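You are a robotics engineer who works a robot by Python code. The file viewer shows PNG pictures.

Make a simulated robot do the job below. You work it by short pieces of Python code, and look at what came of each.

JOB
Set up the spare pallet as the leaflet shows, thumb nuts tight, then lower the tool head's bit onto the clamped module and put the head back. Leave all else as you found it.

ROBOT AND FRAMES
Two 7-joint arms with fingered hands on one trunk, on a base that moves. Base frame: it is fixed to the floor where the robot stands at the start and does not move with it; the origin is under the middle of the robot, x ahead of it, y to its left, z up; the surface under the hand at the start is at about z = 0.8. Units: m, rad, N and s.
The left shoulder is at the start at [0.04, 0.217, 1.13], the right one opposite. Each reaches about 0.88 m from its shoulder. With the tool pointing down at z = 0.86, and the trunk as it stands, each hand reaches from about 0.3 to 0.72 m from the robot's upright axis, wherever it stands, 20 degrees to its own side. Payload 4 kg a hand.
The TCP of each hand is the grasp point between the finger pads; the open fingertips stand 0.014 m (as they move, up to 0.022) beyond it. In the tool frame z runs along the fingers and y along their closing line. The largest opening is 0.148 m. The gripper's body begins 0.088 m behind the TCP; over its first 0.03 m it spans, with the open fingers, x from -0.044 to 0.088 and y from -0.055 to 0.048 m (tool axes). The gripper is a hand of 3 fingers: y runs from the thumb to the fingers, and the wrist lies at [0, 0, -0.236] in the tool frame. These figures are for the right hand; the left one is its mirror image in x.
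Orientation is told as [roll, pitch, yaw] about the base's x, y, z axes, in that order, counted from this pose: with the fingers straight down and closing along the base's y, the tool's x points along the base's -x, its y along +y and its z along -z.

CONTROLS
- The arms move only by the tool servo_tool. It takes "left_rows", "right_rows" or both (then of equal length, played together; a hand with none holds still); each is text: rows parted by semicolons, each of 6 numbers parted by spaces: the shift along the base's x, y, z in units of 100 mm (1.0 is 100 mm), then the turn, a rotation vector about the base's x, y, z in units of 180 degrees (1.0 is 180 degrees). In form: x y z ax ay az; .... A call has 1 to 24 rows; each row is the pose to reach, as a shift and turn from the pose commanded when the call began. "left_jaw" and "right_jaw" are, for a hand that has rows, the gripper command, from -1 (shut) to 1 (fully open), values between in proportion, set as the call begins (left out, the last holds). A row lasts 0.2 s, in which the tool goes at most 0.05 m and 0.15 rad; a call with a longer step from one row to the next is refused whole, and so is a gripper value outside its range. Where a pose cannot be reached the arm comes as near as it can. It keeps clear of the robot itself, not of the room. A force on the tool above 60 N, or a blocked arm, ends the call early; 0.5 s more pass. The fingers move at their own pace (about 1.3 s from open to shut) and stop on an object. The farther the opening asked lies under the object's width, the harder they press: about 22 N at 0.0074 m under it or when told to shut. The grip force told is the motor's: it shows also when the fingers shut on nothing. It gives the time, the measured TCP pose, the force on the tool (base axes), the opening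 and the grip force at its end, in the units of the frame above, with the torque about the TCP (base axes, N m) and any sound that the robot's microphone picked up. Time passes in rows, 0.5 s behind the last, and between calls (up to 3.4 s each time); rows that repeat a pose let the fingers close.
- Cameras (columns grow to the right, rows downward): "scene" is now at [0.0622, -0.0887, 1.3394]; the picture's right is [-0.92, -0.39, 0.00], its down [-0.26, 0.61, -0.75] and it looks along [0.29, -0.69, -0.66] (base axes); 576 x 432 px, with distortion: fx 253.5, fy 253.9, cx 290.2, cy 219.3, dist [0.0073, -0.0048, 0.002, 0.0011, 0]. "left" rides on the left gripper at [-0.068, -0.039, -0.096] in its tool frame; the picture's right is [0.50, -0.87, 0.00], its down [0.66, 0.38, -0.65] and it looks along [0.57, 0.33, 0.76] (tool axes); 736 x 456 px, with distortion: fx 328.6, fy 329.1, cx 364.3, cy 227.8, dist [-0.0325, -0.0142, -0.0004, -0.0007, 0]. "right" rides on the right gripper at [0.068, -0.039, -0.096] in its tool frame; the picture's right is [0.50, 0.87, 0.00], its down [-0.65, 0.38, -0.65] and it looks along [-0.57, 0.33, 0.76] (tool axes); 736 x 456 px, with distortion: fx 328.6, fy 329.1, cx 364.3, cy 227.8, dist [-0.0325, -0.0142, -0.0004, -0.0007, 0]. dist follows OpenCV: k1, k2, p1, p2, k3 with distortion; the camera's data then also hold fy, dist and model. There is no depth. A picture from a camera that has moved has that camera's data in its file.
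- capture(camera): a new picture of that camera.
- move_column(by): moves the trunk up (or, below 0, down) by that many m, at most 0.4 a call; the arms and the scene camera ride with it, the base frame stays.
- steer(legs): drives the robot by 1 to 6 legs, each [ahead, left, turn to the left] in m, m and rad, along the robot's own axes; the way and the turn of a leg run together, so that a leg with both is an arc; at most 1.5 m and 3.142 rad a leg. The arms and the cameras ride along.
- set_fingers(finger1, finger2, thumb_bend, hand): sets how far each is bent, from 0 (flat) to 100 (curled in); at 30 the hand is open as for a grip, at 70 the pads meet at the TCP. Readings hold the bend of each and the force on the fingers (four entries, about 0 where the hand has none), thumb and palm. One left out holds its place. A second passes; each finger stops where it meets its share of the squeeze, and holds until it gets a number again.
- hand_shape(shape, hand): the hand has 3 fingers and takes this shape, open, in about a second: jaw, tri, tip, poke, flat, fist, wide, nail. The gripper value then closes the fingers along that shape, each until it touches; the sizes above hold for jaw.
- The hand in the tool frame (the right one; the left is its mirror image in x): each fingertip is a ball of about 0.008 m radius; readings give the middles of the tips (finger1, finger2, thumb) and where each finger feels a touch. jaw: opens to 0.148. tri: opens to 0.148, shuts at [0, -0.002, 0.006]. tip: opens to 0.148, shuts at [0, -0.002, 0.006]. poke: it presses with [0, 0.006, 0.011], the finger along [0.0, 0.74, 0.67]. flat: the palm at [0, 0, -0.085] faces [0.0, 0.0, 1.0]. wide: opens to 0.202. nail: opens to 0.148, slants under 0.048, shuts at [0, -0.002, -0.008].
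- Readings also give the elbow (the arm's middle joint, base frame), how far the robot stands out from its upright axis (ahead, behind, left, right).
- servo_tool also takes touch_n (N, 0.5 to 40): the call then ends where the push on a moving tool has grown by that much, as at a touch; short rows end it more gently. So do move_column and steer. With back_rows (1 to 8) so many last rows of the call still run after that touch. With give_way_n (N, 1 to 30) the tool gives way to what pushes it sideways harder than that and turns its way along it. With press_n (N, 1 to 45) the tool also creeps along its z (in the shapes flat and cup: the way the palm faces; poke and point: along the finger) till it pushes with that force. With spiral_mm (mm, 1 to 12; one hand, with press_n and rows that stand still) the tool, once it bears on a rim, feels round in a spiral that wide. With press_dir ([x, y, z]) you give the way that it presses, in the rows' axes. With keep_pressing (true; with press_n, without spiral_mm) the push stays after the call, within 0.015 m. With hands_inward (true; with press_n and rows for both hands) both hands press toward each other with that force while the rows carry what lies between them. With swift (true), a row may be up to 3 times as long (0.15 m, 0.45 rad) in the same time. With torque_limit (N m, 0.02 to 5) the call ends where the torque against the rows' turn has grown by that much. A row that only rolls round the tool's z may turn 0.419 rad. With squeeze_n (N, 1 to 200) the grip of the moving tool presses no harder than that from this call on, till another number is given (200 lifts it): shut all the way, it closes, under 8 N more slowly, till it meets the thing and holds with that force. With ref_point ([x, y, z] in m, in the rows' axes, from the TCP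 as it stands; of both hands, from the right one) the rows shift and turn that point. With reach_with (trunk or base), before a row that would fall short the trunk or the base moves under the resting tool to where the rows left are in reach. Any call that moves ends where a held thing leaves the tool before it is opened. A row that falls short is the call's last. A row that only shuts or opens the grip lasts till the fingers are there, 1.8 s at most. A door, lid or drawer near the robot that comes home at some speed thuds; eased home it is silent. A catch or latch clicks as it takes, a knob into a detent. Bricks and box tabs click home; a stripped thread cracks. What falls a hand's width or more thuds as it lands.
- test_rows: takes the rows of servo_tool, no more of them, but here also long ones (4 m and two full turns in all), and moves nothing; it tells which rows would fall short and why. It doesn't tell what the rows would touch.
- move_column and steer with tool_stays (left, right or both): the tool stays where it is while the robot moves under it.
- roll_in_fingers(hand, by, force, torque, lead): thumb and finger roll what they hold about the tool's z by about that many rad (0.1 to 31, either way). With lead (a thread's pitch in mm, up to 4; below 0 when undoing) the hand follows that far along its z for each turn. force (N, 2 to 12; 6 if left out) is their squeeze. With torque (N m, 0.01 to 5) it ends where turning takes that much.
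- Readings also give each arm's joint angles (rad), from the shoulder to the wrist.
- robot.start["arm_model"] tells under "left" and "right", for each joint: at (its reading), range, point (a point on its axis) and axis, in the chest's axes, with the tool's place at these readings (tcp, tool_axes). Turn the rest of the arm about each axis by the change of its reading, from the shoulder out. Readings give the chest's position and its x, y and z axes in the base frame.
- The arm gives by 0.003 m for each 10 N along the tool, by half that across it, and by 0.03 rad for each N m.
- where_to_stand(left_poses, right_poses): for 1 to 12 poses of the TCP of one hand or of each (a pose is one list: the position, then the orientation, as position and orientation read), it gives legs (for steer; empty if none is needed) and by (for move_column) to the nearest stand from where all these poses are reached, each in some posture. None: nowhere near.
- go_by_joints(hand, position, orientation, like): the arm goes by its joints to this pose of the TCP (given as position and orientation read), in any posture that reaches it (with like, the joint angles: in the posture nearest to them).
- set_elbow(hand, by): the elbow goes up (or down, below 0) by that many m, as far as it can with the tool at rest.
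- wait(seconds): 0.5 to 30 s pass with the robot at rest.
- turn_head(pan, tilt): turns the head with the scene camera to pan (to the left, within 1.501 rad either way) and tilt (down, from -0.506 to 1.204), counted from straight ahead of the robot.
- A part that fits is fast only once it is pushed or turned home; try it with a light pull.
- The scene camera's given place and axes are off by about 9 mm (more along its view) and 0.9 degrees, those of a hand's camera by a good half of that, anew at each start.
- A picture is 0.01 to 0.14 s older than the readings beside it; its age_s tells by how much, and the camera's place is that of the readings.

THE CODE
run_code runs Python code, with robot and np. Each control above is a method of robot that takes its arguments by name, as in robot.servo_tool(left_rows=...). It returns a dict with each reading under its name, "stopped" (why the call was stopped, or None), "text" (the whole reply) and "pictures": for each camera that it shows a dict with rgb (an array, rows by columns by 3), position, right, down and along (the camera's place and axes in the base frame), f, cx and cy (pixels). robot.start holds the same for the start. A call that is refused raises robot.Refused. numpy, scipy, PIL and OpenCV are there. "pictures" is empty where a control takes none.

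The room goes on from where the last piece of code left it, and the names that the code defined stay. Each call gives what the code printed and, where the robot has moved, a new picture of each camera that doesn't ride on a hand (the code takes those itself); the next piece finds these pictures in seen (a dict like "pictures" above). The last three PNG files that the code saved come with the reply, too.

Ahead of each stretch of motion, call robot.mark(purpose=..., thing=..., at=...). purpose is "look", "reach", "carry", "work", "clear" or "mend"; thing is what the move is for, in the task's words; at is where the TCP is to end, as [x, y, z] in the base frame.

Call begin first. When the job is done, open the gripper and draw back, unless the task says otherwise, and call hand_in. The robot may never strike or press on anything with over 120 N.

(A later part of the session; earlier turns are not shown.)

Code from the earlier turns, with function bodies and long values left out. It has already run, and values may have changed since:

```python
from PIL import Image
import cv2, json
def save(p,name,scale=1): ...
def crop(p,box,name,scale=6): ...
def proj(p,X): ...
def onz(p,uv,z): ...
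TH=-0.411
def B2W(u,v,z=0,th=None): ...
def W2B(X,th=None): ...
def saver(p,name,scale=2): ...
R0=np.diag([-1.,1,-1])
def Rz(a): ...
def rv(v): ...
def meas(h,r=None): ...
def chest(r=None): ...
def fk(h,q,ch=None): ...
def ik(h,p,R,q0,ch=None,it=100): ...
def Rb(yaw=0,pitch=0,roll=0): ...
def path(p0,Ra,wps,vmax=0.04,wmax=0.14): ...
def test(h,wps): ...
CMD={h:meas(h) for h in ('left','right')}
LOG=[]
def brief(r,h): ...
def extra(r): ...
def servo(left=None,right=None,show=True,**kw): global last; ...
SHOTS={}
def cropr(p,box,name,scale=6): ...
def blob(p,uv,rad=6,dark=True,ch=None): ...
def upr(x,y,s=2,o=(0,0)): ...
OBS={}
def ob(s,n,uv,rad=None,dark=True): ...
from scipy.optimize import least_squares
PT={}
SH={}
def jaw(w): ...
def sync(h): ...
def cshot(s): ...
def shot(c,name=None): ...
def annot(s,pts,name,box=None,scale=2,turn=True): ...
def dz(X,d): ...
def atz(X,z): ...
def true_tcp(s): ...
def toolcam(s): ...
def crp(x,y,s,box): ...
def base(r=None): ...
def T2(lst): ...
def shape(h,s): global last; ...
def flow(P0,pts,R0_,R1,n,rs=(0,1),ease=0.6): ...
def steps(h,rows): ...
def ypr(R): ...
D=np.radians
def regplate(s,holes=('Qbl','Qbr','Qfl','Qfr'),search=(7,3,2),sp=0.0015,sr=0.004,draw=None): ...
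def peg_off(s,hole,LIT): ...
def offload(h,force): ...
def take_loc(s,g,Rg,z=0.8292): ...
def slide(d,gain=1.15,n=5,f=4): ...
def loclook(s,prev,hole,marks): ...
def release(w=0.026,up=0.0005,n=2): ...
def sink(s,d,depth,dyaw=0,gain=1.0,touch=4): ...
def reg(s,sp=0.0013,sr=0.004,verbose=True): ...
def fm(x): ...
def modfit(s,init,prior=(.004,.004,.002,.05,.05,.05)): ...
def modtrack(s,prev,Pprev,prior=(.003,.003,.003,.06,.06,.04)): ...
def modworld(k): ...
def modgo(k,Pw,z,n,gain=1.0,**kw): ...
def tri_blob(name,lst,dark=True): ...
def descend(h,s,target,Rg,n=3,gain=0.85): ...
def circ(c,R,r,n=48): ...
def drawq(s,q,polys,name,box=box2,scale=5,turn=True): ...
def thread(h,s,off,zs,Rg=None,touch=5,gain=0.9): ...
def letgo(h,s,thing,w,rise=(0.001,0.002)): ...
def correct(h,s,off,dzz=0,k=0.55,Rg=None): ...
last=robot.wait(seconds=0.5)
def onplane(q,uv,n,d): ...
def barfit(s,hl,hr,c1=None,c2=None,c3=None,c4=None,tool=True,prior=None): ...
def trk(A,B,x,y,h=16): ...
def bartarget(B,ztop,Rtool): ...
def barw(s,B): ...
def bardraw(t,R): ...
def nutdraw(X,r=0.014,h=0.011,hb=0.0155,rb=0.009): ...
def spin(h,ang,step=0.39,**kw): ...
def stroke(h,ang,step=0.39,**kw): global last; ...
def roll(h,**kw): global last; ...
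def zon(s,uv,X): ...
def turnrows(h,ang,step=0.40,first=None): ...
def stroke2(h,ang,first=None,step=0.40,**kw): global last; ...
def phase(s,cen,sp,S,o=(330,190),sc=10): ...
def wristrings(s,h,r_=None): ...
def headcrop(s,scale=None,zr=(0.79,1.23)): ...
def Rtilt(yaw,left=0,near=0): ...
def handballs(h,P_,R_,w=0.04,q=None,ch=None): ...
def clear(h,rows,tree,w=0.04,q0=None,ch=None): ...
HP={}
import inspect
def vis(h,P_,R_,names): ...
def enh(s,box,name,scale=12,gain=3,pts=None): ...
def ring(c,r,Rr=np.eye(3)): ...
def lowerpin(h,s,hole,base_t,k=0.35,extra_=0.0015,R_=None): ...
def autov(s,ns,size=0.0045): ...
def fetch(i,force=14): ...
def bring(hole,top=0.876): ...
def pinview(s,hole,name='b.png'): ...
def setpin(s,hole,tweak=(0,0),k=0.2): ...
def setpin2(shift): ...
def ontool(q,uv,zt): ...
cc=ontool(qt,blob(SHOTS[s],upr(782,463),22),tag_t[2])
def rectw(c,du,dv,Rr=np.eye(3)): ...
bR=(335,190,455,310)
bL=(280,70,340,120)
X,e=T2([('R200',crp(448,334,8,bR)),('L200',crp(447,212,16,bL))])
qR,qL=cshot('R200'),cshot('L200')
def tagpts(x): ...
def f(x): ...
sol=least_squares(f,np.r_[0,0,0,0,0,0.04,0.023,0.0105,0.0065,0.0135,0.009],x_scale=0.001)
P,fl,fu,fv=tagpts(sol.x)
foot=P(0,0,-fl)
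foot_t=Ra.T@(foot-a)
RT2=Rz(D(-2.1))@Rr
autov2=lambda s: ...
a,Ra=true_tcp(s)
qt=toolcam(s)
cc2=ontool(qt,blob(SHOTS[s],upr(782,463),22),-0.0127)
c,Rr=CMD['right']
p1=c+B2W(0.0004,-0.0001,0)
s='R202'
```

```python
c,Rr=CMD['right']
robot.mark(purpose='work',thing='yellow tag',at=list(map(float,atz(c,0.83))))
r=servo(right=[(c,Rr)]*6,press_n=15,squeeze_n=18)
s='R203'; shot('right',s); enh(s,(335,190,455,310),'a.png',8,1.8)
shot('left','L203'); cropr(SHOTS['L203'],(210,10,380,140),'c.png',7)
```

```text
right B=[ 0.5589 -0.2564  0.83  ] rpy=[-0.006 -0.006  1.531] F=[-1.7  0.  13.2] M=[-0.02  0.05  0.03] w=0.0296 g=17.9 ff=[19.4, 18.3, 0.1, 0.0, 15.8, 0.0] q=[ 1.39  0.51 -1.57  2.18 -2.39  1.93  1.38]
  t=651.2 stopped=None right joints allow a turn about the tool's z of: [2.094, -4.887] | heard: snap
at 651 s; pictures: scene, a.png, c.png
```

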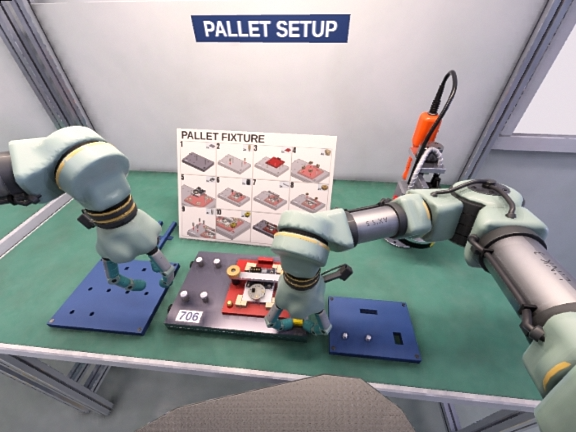

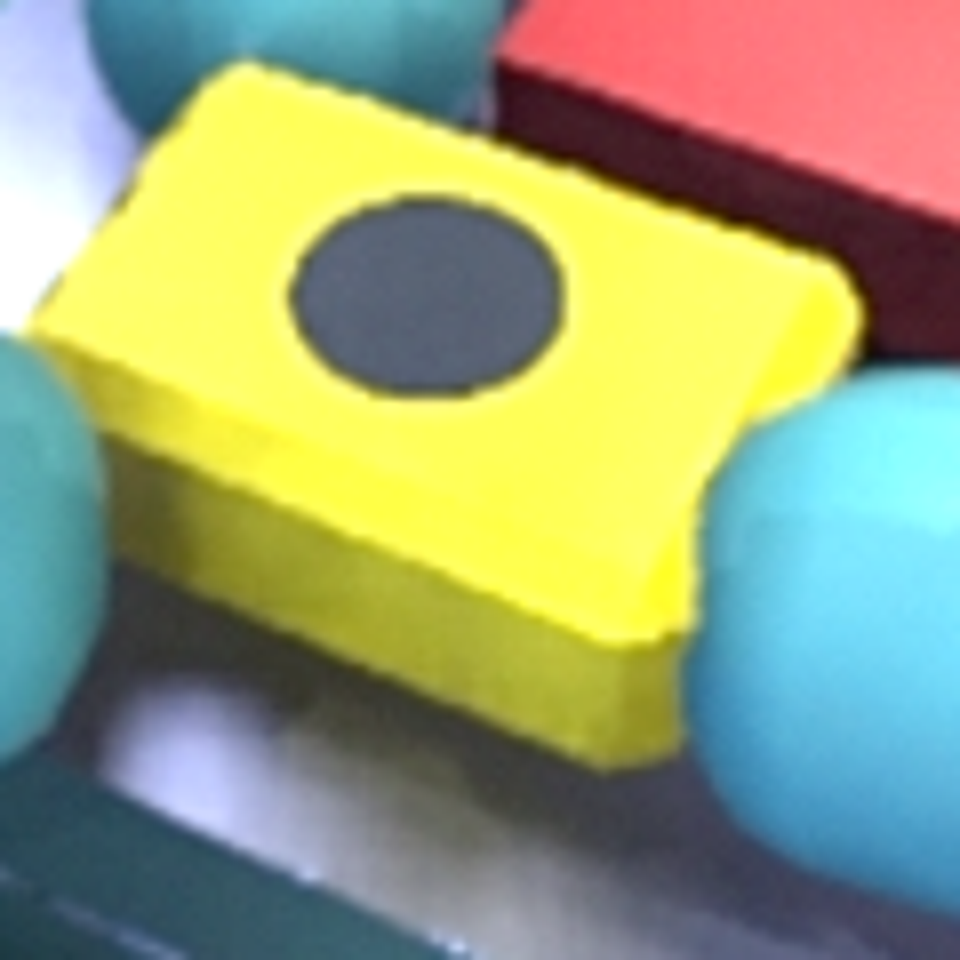

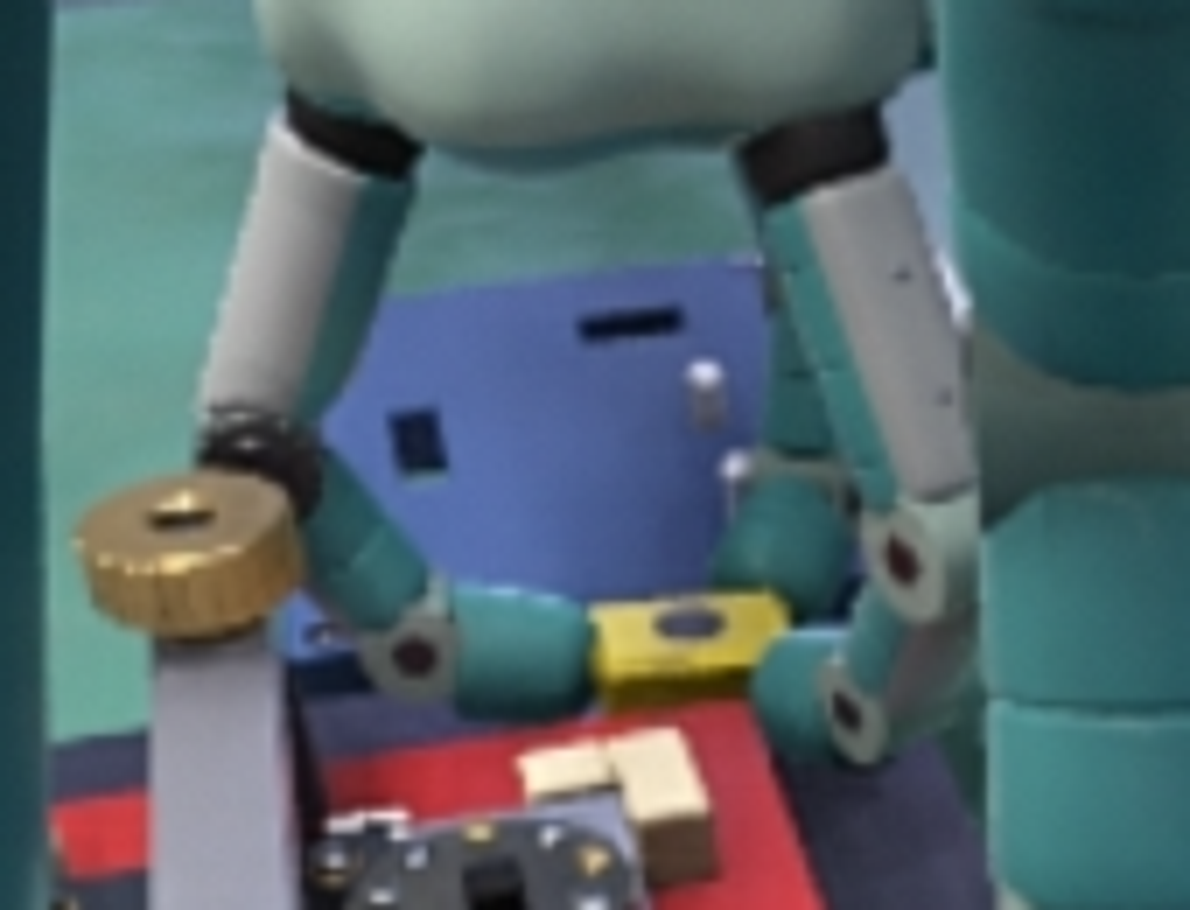

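```python
print({k:np.round(W2B(v),4).tolist() for k,v in HP.items()})
F0=B2W(0.8585,-0.522,1.06); out=[]
for s,p in SHOTS.items():
    try:
        q=cshot(s); d=np.dot(F0-q['position'],q['along']); uv=proj(q,F0)[0]; H,W=p['rgb'].shape[:2]
        if d>0.05 and 10<uv[0]<W-10 and 10<uv[1]<H-10: out.append((s,round(np.linalg.norm(F0-q['position']),2),np.round(W2B(q['position']),2).tolist()))
    except Exception as e: pass
print(sorted(out,key=lambda t:t[1])[:60])
```

```text
{'exit': [0.9425, -0.5361, 1.1156], 'flange': [0.8585, -0.5208, 1.0753], 'pFR': [0.8113, -0.5463, 1.0455], 'pFL': [0.8099, -0.5027, 1.0466], 'pBR': [0.9498, -0.4885, 1.0164], 'pBL': [0.9483, -0.5176, 1.0291], 'bit': [0.9562, -0.5175, 0.8064], 'pin2': [0.9127, -0.5455, 0.857], 'hosetop': [0.8222, -0.51, 1.0843], 'hosein': [0.8187, -0.5375, 1.0489], 'apex': [0.912, -0.5314, 1.2094], 'cabin': [0.8131, -0.4835, 1.0063], 'ring': [0.8022, -0.5412, 0.8839], 'button': [0.7996, -0.46, 0.9701]}
[('L7', np.float64(0.42), [0.61, -0.19, 1.06]), ('S26', np.float64(0.65), [0.58, -1.05, 1.33]), ('S27', np.float64(0.65), [0.58, -1.05, 1.33]), ('S37', np.float64(0.65), [0.58, -1.05, 1.32]), ('S174', np.float64(0.66), [0.31, -0.27, 1.32]), ('S194', np.float64(0.66), [0.3, -0.27, 1.32]), ('S58', np.float64(0.7), [0.3, -0.21, 1.33]), ('S61', np.float64(0.7), [0.3, -0.21, 1.33]), ('S66', np.float64(0.7), [0.3, -0.2, 1.33]), ('S67', np.float64(0.7), [0.3, -0.2, 1.33]), ('S68', np.float64(0.7), [0.3, -0.2, 1.33]), ('S69', np.float64(0.7), [0.3, -0.2, 1.33]), ('S70', np.float64(0.7), [0.3, -0.2, 1.33]), ('S71', np.float64(0.7), [0.3, -0.2, 1.33]), ('S74', np.float64(0.7), [0.3, -0.2, 1.33]), ('S75', np.float64(0.7), [0.3, -0.21, 1.33]), ('S84', np.float64(0.7), [0.3, -0.2, 1.33]), ('S86', np.float64(0.7), [0.3, -0.21, 1.33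]), ('S92', np.float64(0.7), [0.3, -0.2, 1.33]), ('S94', np.float64(0.7), [0.3, -0.21, 1.32]), ('S96', np.float64(0.7), [0.3, -0.2, 1.32]), ('S98', np.float64(0.7), [0.3, -0.21, 1.32]), ('S101', np.float64(0.7), [0.3, -0.21, 1.32]), ('S109', np.float64(0.7), [0.3, -0.2, 1.32]), ('S112', np.float64(0.7), [0.3, -0.2, 1.32]), ('S116', np.float64(0.7), [0.3, -0.2, 1.32]), ('S124', np.float64(0.7), [0.3, -0.2, 1.32]), ('S125', np.float64(0.7), [0.3, -0.2, 1.32]), ('S129', np.float64(0.7), [0.3, -0.2, 1.32]), ('S131', np.float64(0.7), [0.3, -0.2, 1.32]), ('S152', np.float64(0.7), [0.3, -0.2, 1.32]), ('S17', np.float64(0.71), [0.29, -0.17, 1.32]), ('S24', np.float64(0.71), [0.29, -0.17, 1.32]), ('S6', np.float64(0.72), [0.29, -0.17, 1.33]), ('S8', np.float64(0.72), [0.29, -0.17, 1.33]), ('S9', np.float64(0.72), [0.29, -0.17, 1.33]), ('S25', np.float64(0.73), [0.53, -1.12, 1.33]), ('S50', np.float64(0.73), [0.25, -0.83, 1.32]), ('S52', np.float64(0.73), [0.25, -0.83, 1.32]), ('S38', np.float64(0.74), [0.37, -1.02, 1.32]), ('S43', np.float64(0.74), [0.37, -1.01, 1.32]), ('S153', np.float64(0.77), [0.3, -0.05, 1.32]), ('S154', np.float64(0.77), [0.3, -0.05, 1.32]), ('S155', np.float64(0.77), [0.3, -0.05, 1.32]), ('S157', np.float64(0.77), [0.3, -0.05, 1.31]), ('S0', np.float64(0.93), [0.1, -0.07, 1.32]), ('S1', np.float64(0.93), [0.13, -0.01, 1.33])]
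at 651 s; pictures: none, as the robot has not moved
```

```python
ims=[]
for s in ('S194','S50','S26'):
    b=headcrop(s); im=Image.fromarray(SHOTS[s]['rgb']).crop(b); k=1000/im.height; ims.append(im.resize((int(im.width*k),1000),Image.BICUBIC))
for im,n in zip(ims,'abc'): im.save(n+'.png')
```

```text
at 651 s; pictures: a.png, b.png, c.png
```

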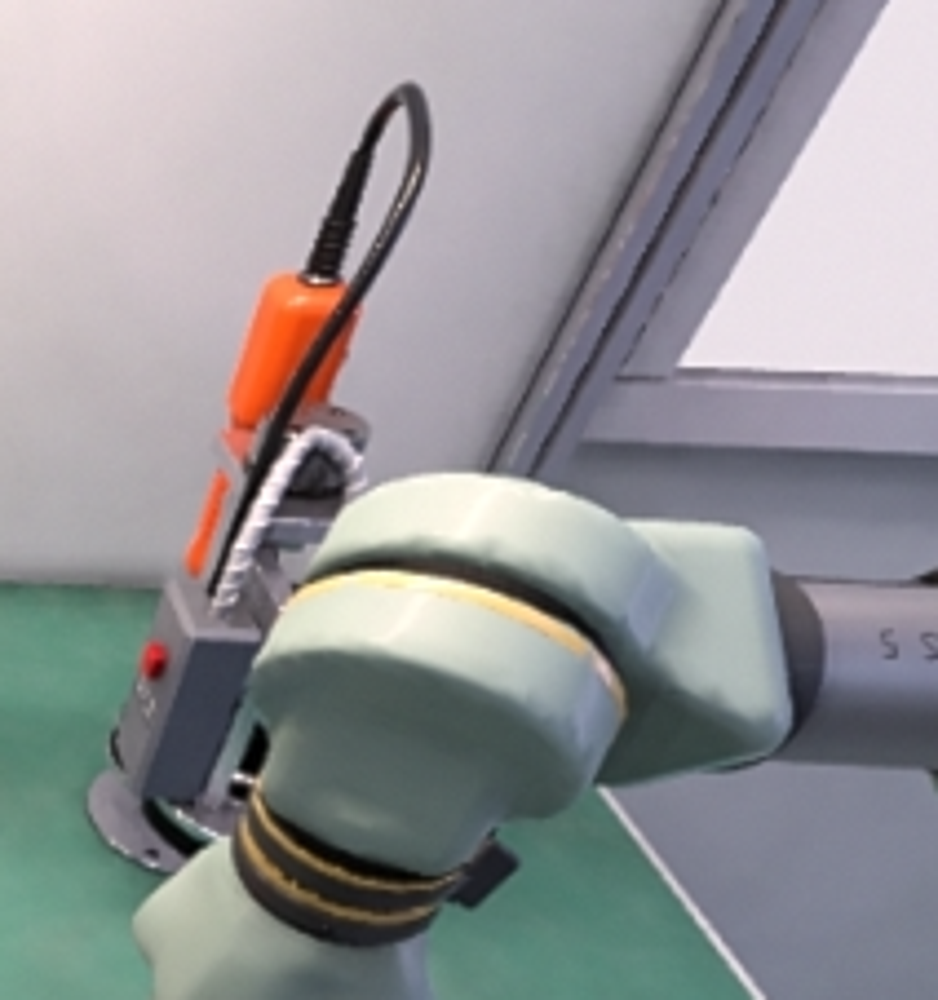

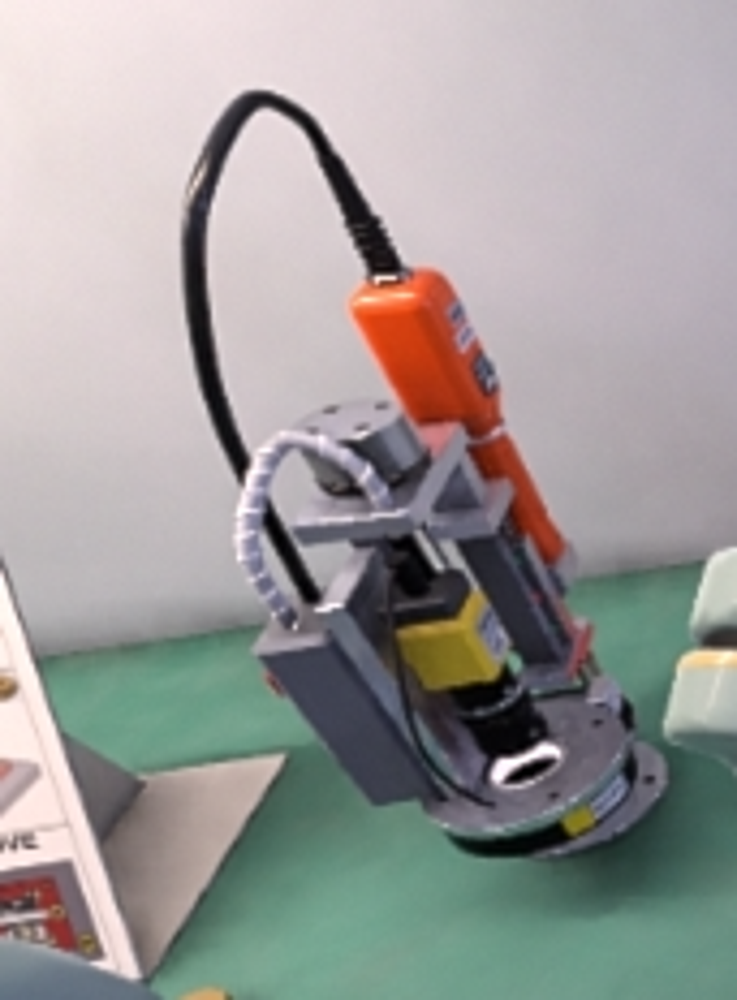

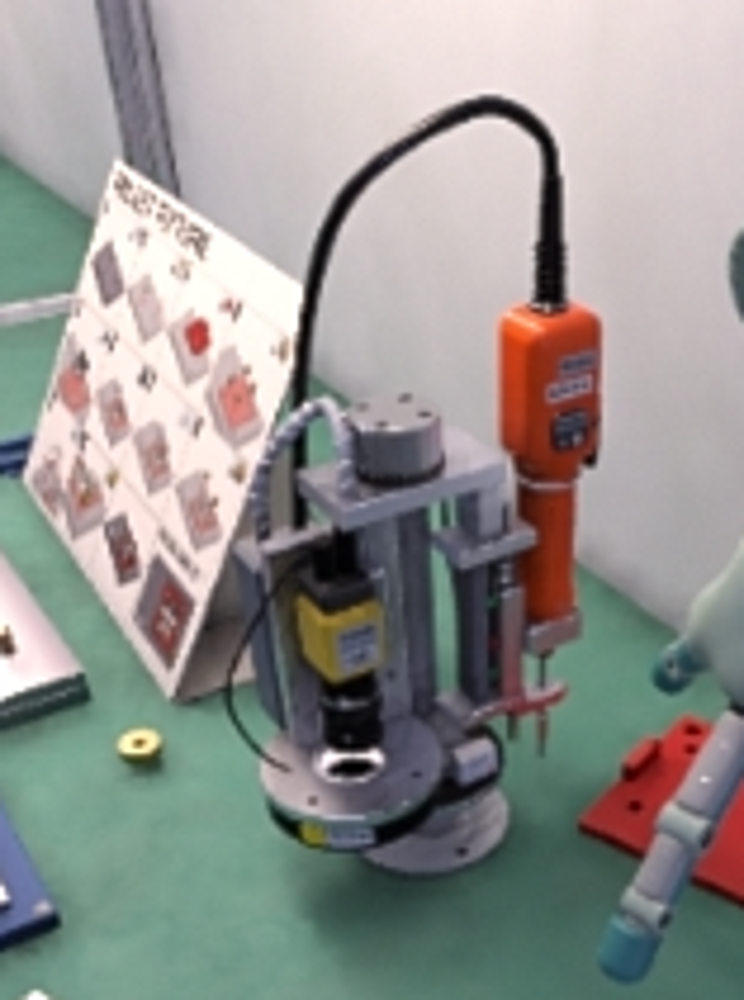

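```python
Pq=B2W(0.86,-0.52,1.55); out=[]
for s,p in SHOTS.items():
    d=np.dot(Pq-p['position'],p['along']); uv=proj(p,Pq)[0]; H,W=p['rgb'].shape[:2]
    if d>0.05 and 0<uv[0]<W and 0<uv[1]<H: out.append(s)
print(out)
print(sorted([(round(p['along'][2],2),s,np.round(W2B(p['along']),1).tolist()) for s,p in SHOTS.items()],reverse=True)[:14])
```

```text
[]
[(np.float64(-0.34), 'S5', [0.4, 0.8, -0.3]), (np.float64(-0.36), 'L7', [0.9, -0.1, -0.4]), (np.float64(-0.48), 'S2', [0.5, 0.7, -0.5]), (np.float64(-0.49), 'L8', [0.9, -0.1, -0.5]), (np.float64(-0.57), 'S25', [0.6, 0.5, -0.6]), (np.float64(-0.61), 'S1', [0.8, -0.1, -0.6]), (np.float64(-0.65), 'S98', [0.7, -0.3, -0.6]), (np.float64(-0.65), 'S96', [0.7, -0.3, -0.6]), (np.float64(-0.65), 'S94', [0.7, -0.3, -0.6]), (np.float64(-0.65), 'S92', [0.7, -0.3, -0.6]), (np.float64(-0.65), 'S9', [0.7, -0.3, -0.6]), (np.float64(-0.65), 'S86', [0.7, -0.3, -0.6]), (np.float64(-0.65), 'S84', [0.7, -0.3, -0.6]), (np.float64(-0.65), 'S8', [0.7, -0.3, -0.6])]
at 651 s; pictures: none, as the robot has not moved
```

```python
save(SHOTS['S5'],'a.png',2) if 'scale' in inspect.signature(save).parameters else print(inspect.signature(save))
Image.fromarray(cv2.resize(SHOTS['S5']['rgb'],None,fx=2,fy=2,interpolation=cv2.INTER_CUBIC)).save('a.png')
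Image.fromarray(cv2.resize(SHOTS['S25']['rgb'],None,fx=2,fy=2,interpolation=cv2.INTER_CUBIC)).save('b.png')
saver(SHOTS['L7'],'c.png',2)
```

```text
at 651 s; pictures: a.png, b.png, c.png
```

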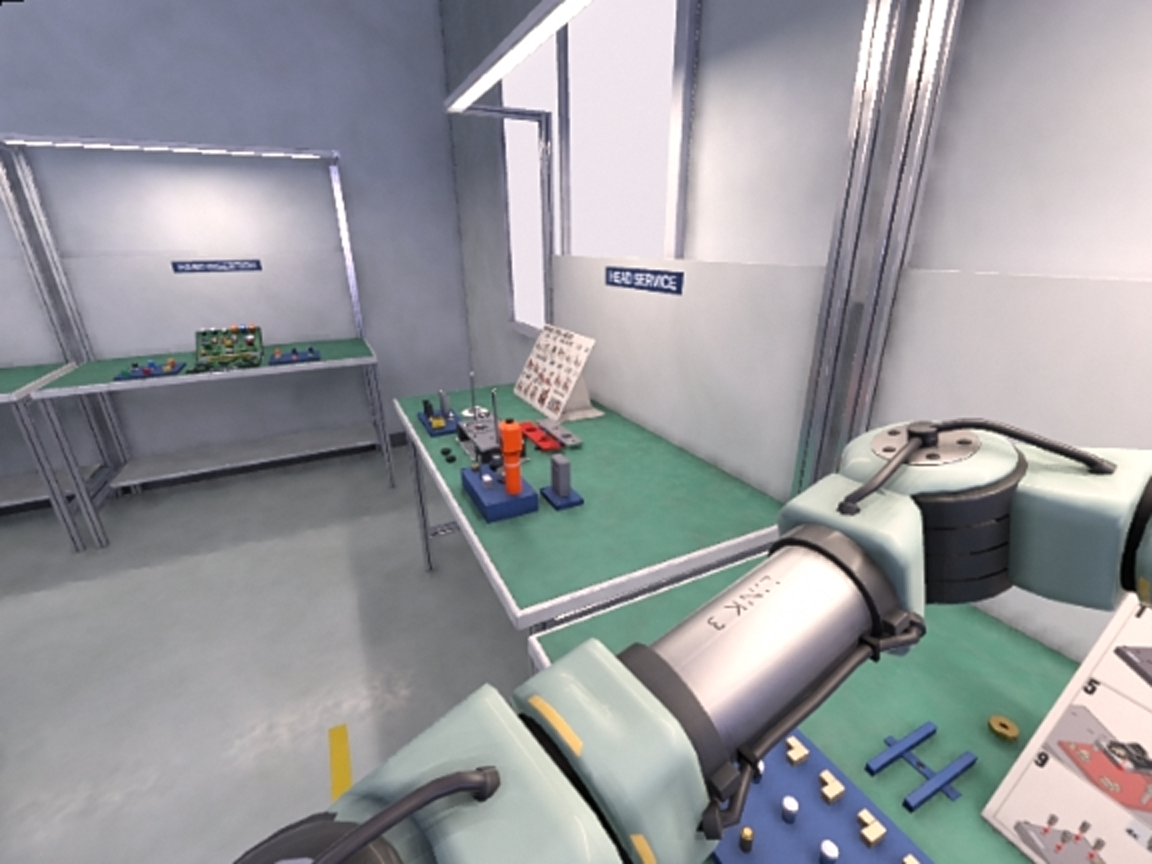

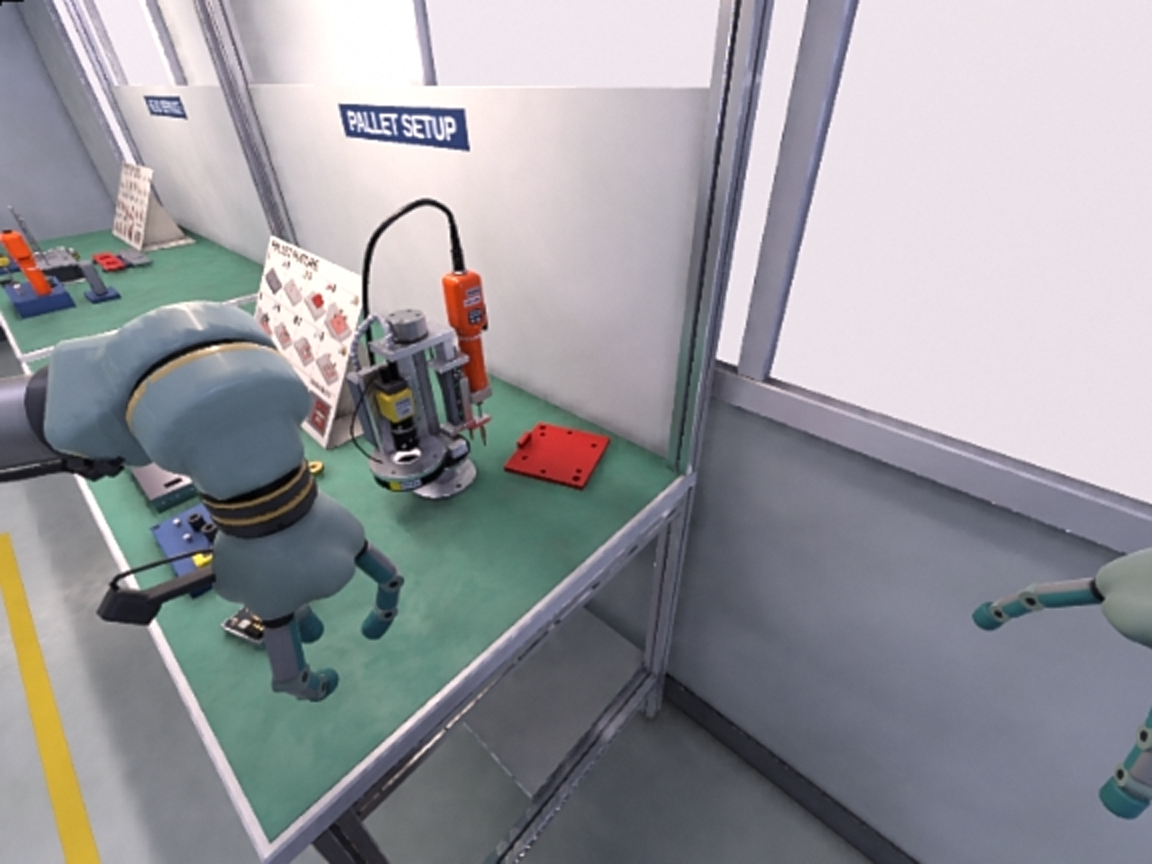

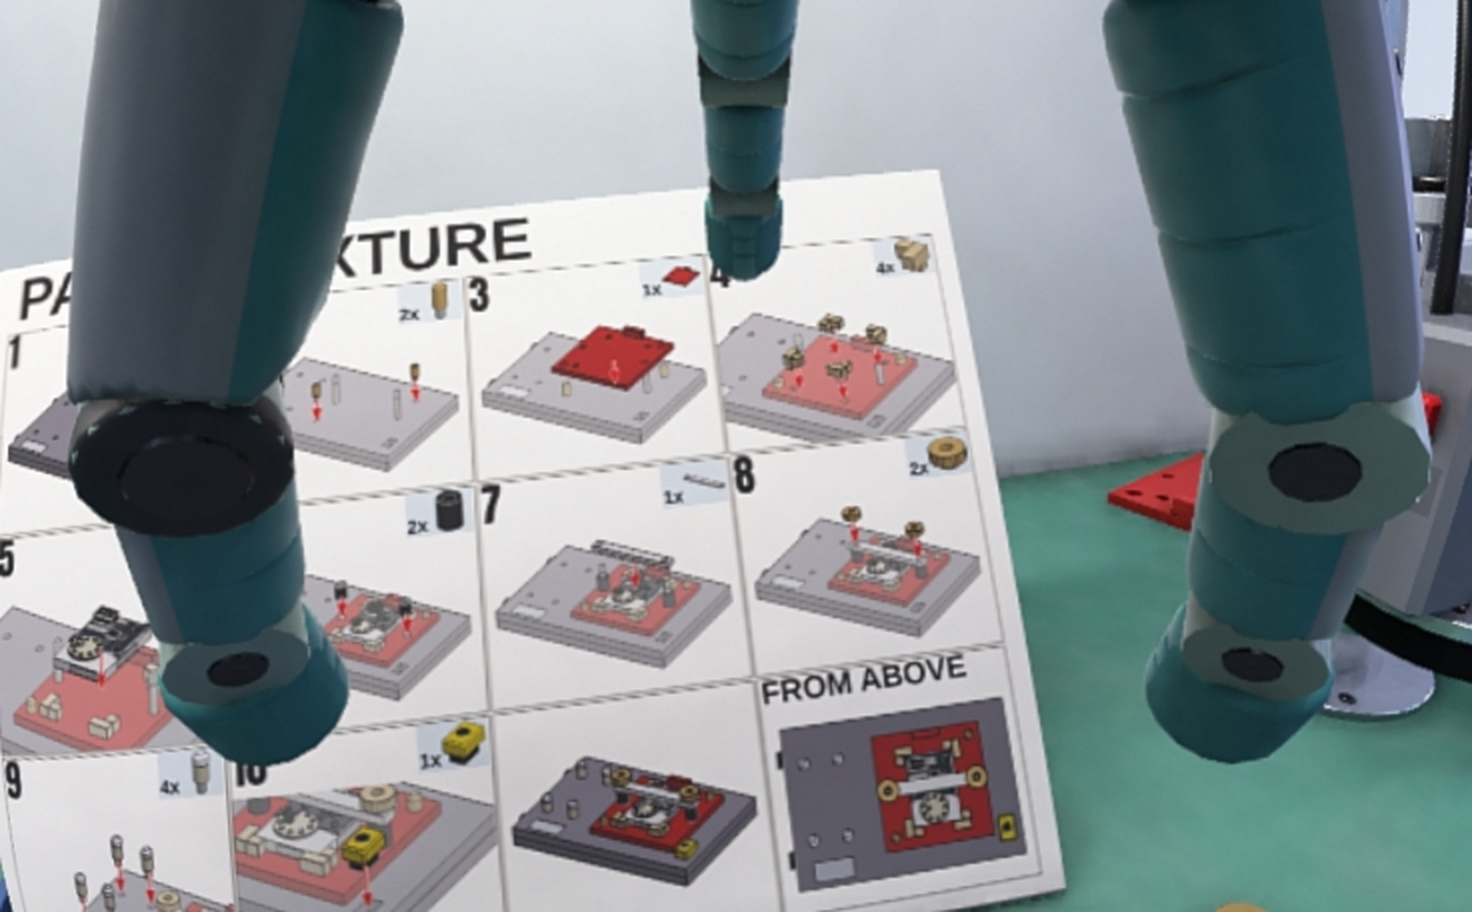

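```python
h='right'; c,Rr=meas(h); sync(h); offload(h,13)
up1=B2W(0.575,-0.285,0.94)
robot.mark(purpose='clear',thing='yellow tag',at=list(map(float,up1)))
servo(right=[(dz(c,0.002),Rr),(dz(c,0.004),Rr)],right_jaw=jaw(0.044),show=False)
c=CMD[h][0]
rows=[(atz(c+B2W(0.001,-0.0005,0),0.845),Rr),(atz(c+B2W(0.001,-0.002,0),0.865),Rr),(atz(c+B2W(0.003,-0.008,0),0.893),Rr),(B2W(0.568,-0.275,0.92),Rr),(up1,Rr)]
print(steps(h,rows)); servo(right=rows)
s='R204'; shot('right',s); SH[s]=SH['R201'].copy(); autov2(s); regplate(s,holes=(),sp=0.002)
s='L204'; shot('left',s); ob(s,'LfR',upr(966,790),11); SH[s]=SH['L200'].copy(); regplate(s,holes=(),sp=0.002)
annot('R204',{'t':rectw(atz(PT['PK'],0.8425),0.027,0.018),'s2':PT['s2']},'a.png')
cropr(SHOTS['L204'],(240,85,340,175),'b.png',10)
```

```text
(np.float64(0.029659002435881963), np.float64(0.0))
right B=[ 0.5722 -0.2843  0.9393] rpy=[-0.001 -0.006  1.531] F=[ 0.1 -0.2 -0.4] M=[ 0.02 -0.02  0.02] w=0.0464 g=0.1 ff=[0.1, 0.0, 0.0, 0.0, 0.0, 0.0] q=[ 1.61  0.6  -1.44  2.22 -2.15  2.06  1.26]
  t=653.8 stopped=None right joints allow a turn about the tool's z of: [2.269, -4.363]
R204 shift [-0.3 -0.6  1.  -1.  -0.3  0.6] edges [125] of 125 med 0.12 {'RfL': [8.9, -5.4]}
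L204 shift [-0.3 -0.8  0.8  4.2 -1.7 -1.3] edges [80] of 80 med 0.16 {'LfR': [-0.0, -0.1]}
at 654 s; pictures: scene, a.png, b.png
```

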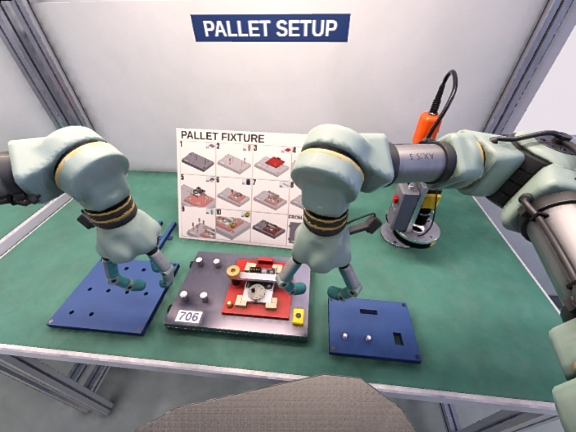

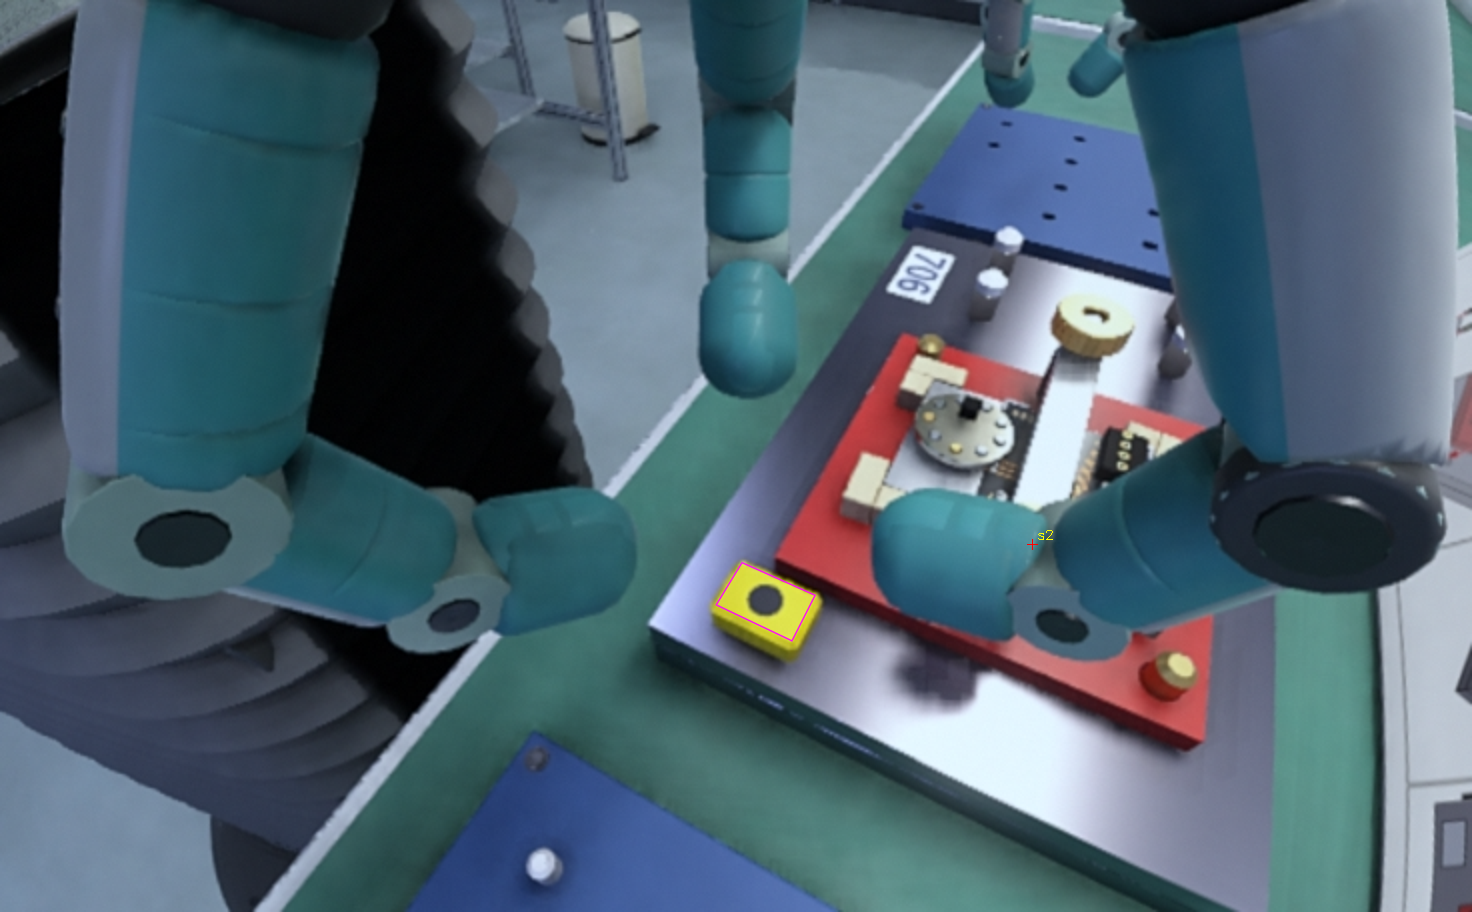

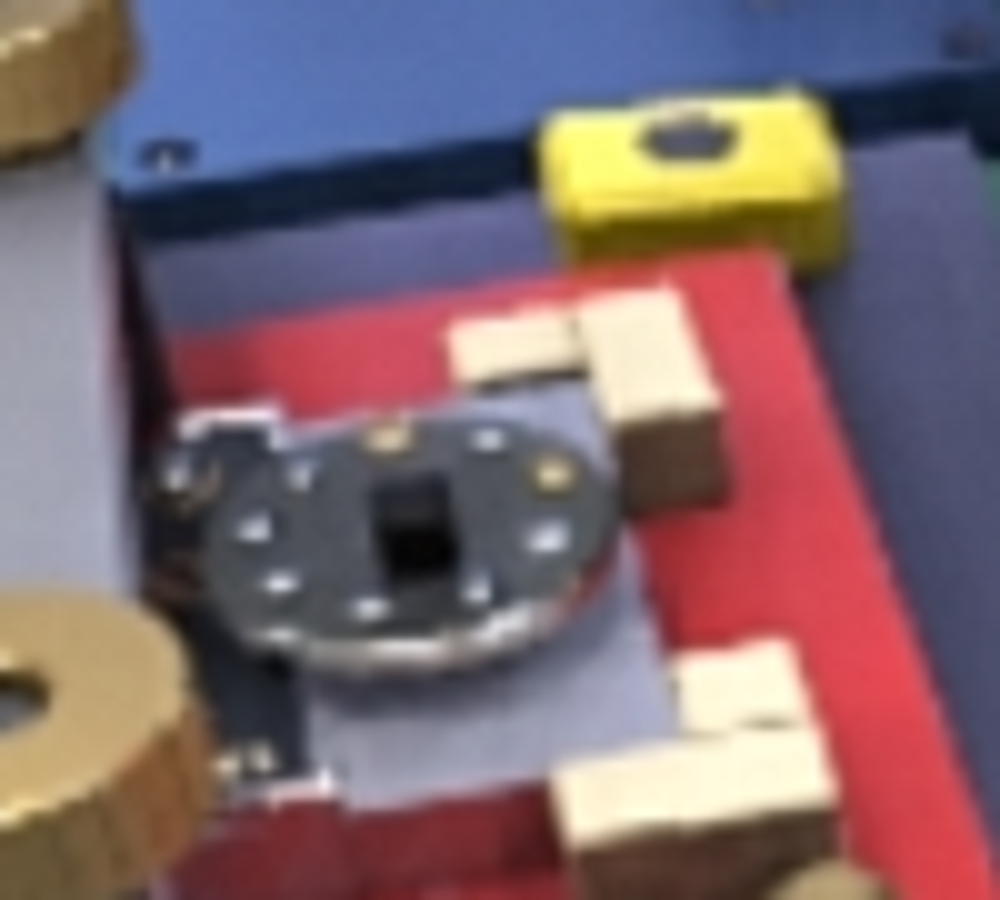

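```python
shot('scene','S204')
cropr(SHOTS['R204'],(445,180,525,245),'a.png',12)
bL=(240,85,340,175); qL=cshot('L204'); qR=cshot('R204')
for nm,l,r_ in (('gold1',(390,437),(955,448)),('gold2',(552,472),(929,415)),('stubtop',(412,493),(970,401))):
    X,e=T2([('L204',crp(*l,10,bL)),('R204',upr(*r_))]); print(nm,np.round(W2B(X),4),e)
b=base(); print(b)
c0,Rc0=chest(); ch=(dz(c0,0.2),Rc0)
q=np.array(last['right_joint angles']); c=(dz(meas('right')[0],0.2),meas('right')[1])
FL=B2W(0.8585,-0.522,1.0645)
for p,y in ((dz(FL,0.17),20),(FL,20),(dz(FL,0.085),20),(B2W(0.70,-0.45,1.15),60),(B2W(0.576,-0.253,1.15),105),(B2W(0.576,-0.253,1.097),105)):
    for p_,R_ in path(*c,[(p,Rb(D(y)))]): q,e=ik('right',p_,R_,q,ch)
    c=(p_,R_); print(np.round(q,2),round(e,4),np.round(W2B(fk('right',q,ch)[2][3]),2))
```

```text
gold1 [ 0.599  -0.1752  0.8577] [array([-0.2,  0. ]), array([-0.2, -0.1])]
gold2 [ 0.5857 -0.1641  0.8583] [array([-0.1,  0. ]), array([-0.1, -0. ])]
stubtop [ 0.5979 -0.1555  0.8637] [array([-0.2,  0. ]), array([-0.3, -0.1])]
[ 0.1772 -0.2754  0.292 ]
[ 1.87  0.76 -1.67  0.93 -2.26  2.24  0.88] 0.0002 [ 0.6  -0.62  1.41]
[ 1.49  0.83 -1.5   1.07 -2.22  1.88  1.14] 0.0 [ 0.6  -0.63  1.31]
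[ 1.67  0.82 -1.57  1.05 -2.24  2.06  1.04] 0.0 [ 0.6  -0.63  1.36]
[ 1.68  1.02 -1.53  1.9  -2.17  2.07  1.  ] 0.0 [ 0.57 -0.69  1.35]
[ 1.66  0.51 -1.48  2.11 -2.1   2.02  0.96] 0.0 [ 0.64 -0.52  1.36]
[ 1.56  0.52 -1.54  2.13 -2.2   1.95  1.  ] 0.0 [ 0.64 -0.53  1.33]
at 654 s; pictures: a.png
```

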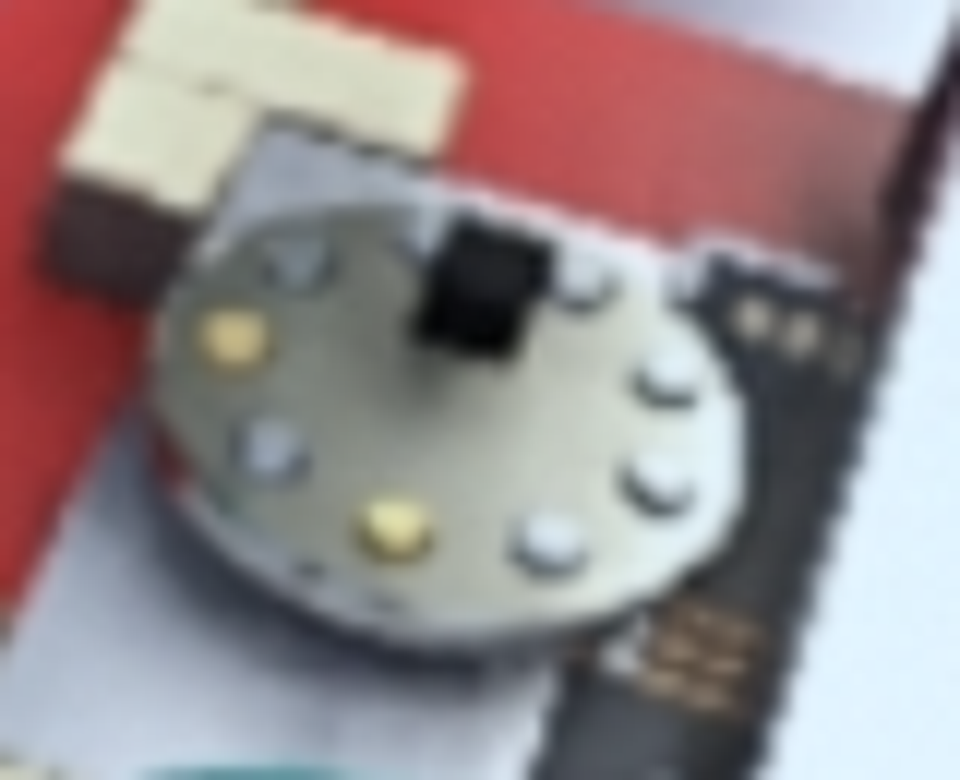

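```python
PT['disc']=B2W(0.598,-0.1645,0.8565)
robot.mark(purpose='reach',thing='tool head',at=list(map(float,FL)))
shape('right','jaw')
r=robot.move_column(by=0.2,tool_stays='left'); last=r; LOG.append(r)
print(r['stopped'],extra(r),r['clock'],r['trunk travel left (down, up)']); print(brief(r,'left')); print(brief(r,'right'))
sync('left'); sync('right')
RH=Rb(D(20))
c,Rr=CMD['right']
rowsH=flow(c,[B2W(0.67,-0.385,1.205),B2W(0.80,-0.49,1.236),B2W(0.850,-0.519,1.232),atz(FL,1.205),atz(FL,1.17),atz(FL,1.14)],Rr,RH,16,rs=(0,0.7),ease=0.7)
print(steps('right',rowsH)); print([np.round(W2B(p),3).tolist() for p,_ in rowsH]); print(test('right',rowsH)[:300])
```

```text
jaw [[0.0698, 0.0407, 0.0062], [-0.0685, 0.0398, 0.006], [0.0002, -0.0807, 0.0055]] [30.0, 31.0, 32.0] 0.1429
None  658.3 [-0.498, 0.008]
left B=[0.5706 0.0246 0.926 ] rpy=[0.005 0.005 1.81 ] F=[-1.  -0.2  0.7] M=[-0.01  0.03  0.01] w=0.0296 g=0.1 ff=[0.0, 0.0, 0.0, 0.0, 0.1, 0.0] q=[ 1.41  0.64 -1.88  1.79 -2.2   1.43  0.75]
right B=[ 0.572  -0.2841  1.1374] rpy=[-0.001 -0.006  1.531] F=[0.3 1.1 0.1] M=[0.02 0.01 0.02] w=0.1472 g=0.1 ff=[0.0, 0.1, 0.0, 0.0, 0.1, 0.1] q=[ 1.61  0.6  -1.43  2.22 -2.15  2.07  1.25]
(np.float64(0.04090769972646378), np.float64(0.12383379559221067))
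[[0.579, -0.292, 1.144], [0.591, -0.305, 1.155], [0.606, -0.322, 1.168], [0.625, -0.341, 1.181], [0.647, -0.363, 1.195], [0.672, -0.387, 1.206], [0.7, -0.412, 1.216], [0.73, -0.438, 1.225], [0.762, -0.463, 1.233], [0.793, -0.486, 1.236], [0.828, -0.507, 1.235], [0.852, -0.52, 1.23], [0.858, -0.522, 1.198], [0.858, -0.522, 1.172], [0.858, -0.522, 1.153], [0.858, -0.522, 1.14]]
every row is in reach
right fingertips at the last pose, as now bent (base frame): [[0.51, -0.777, 1.136], [0.652, -0.786, 1.135], [0.573, -0.904, 1.135]]
at 658 s; pictures: scene
```

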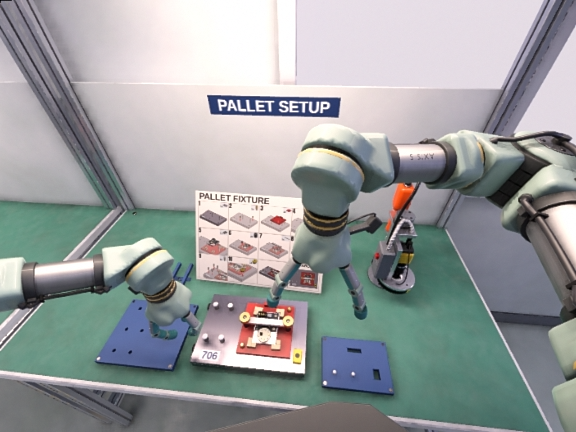

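```python
shot('scene','S205')
rowsH[-1]=(atz(FL,1.145),RH); rowsH[-2]=(atz(FL,1.156),RH); rowsH[-3]=(atz(FL,1.176),RH); rowsH[-4]=(atz(FL,1.203),RH)
servo(right=rowsH,right_jaw=jaw(0.076),squeeze_n=200)
s='R206'; shot('right',s); shot('scene','S206')
annot(s,{'fl':ring(B2W(0.8585,-0.522,1.0755),0.024),'c':B2W(0.8585,-0.522,1.0755),'exit':HP['exit'],'pFR':HP['pFR'],'pFL':HP['pFL'],'hose':HP['hosetop'],'Tk1':PT['Tk1']},'a.png')
crop(SHOTS['S206']['rgb'],(340,100,480,310),'b.png',5)
```

```text
right B=[ 0.8585 -0.5212  1.1473] rpy=[-0.001  0.003  0.347] F=[-0.3 -0.3 -0.1] M=[ 0.    0.02 -0.05] w=0.0759 g=0.1 ff=[0.1, 0.0, 0.1, 0.0, 0.0, 0.0] q=[ 1.69  0.84 -1.58  1.09 -2.24  2.06  1.07]
  t=662.7 stopped=None right joints allow a turn about the tool's z of: [2.269, -4.189]
at 663 s; pictures: scene, a.png, b.png
```

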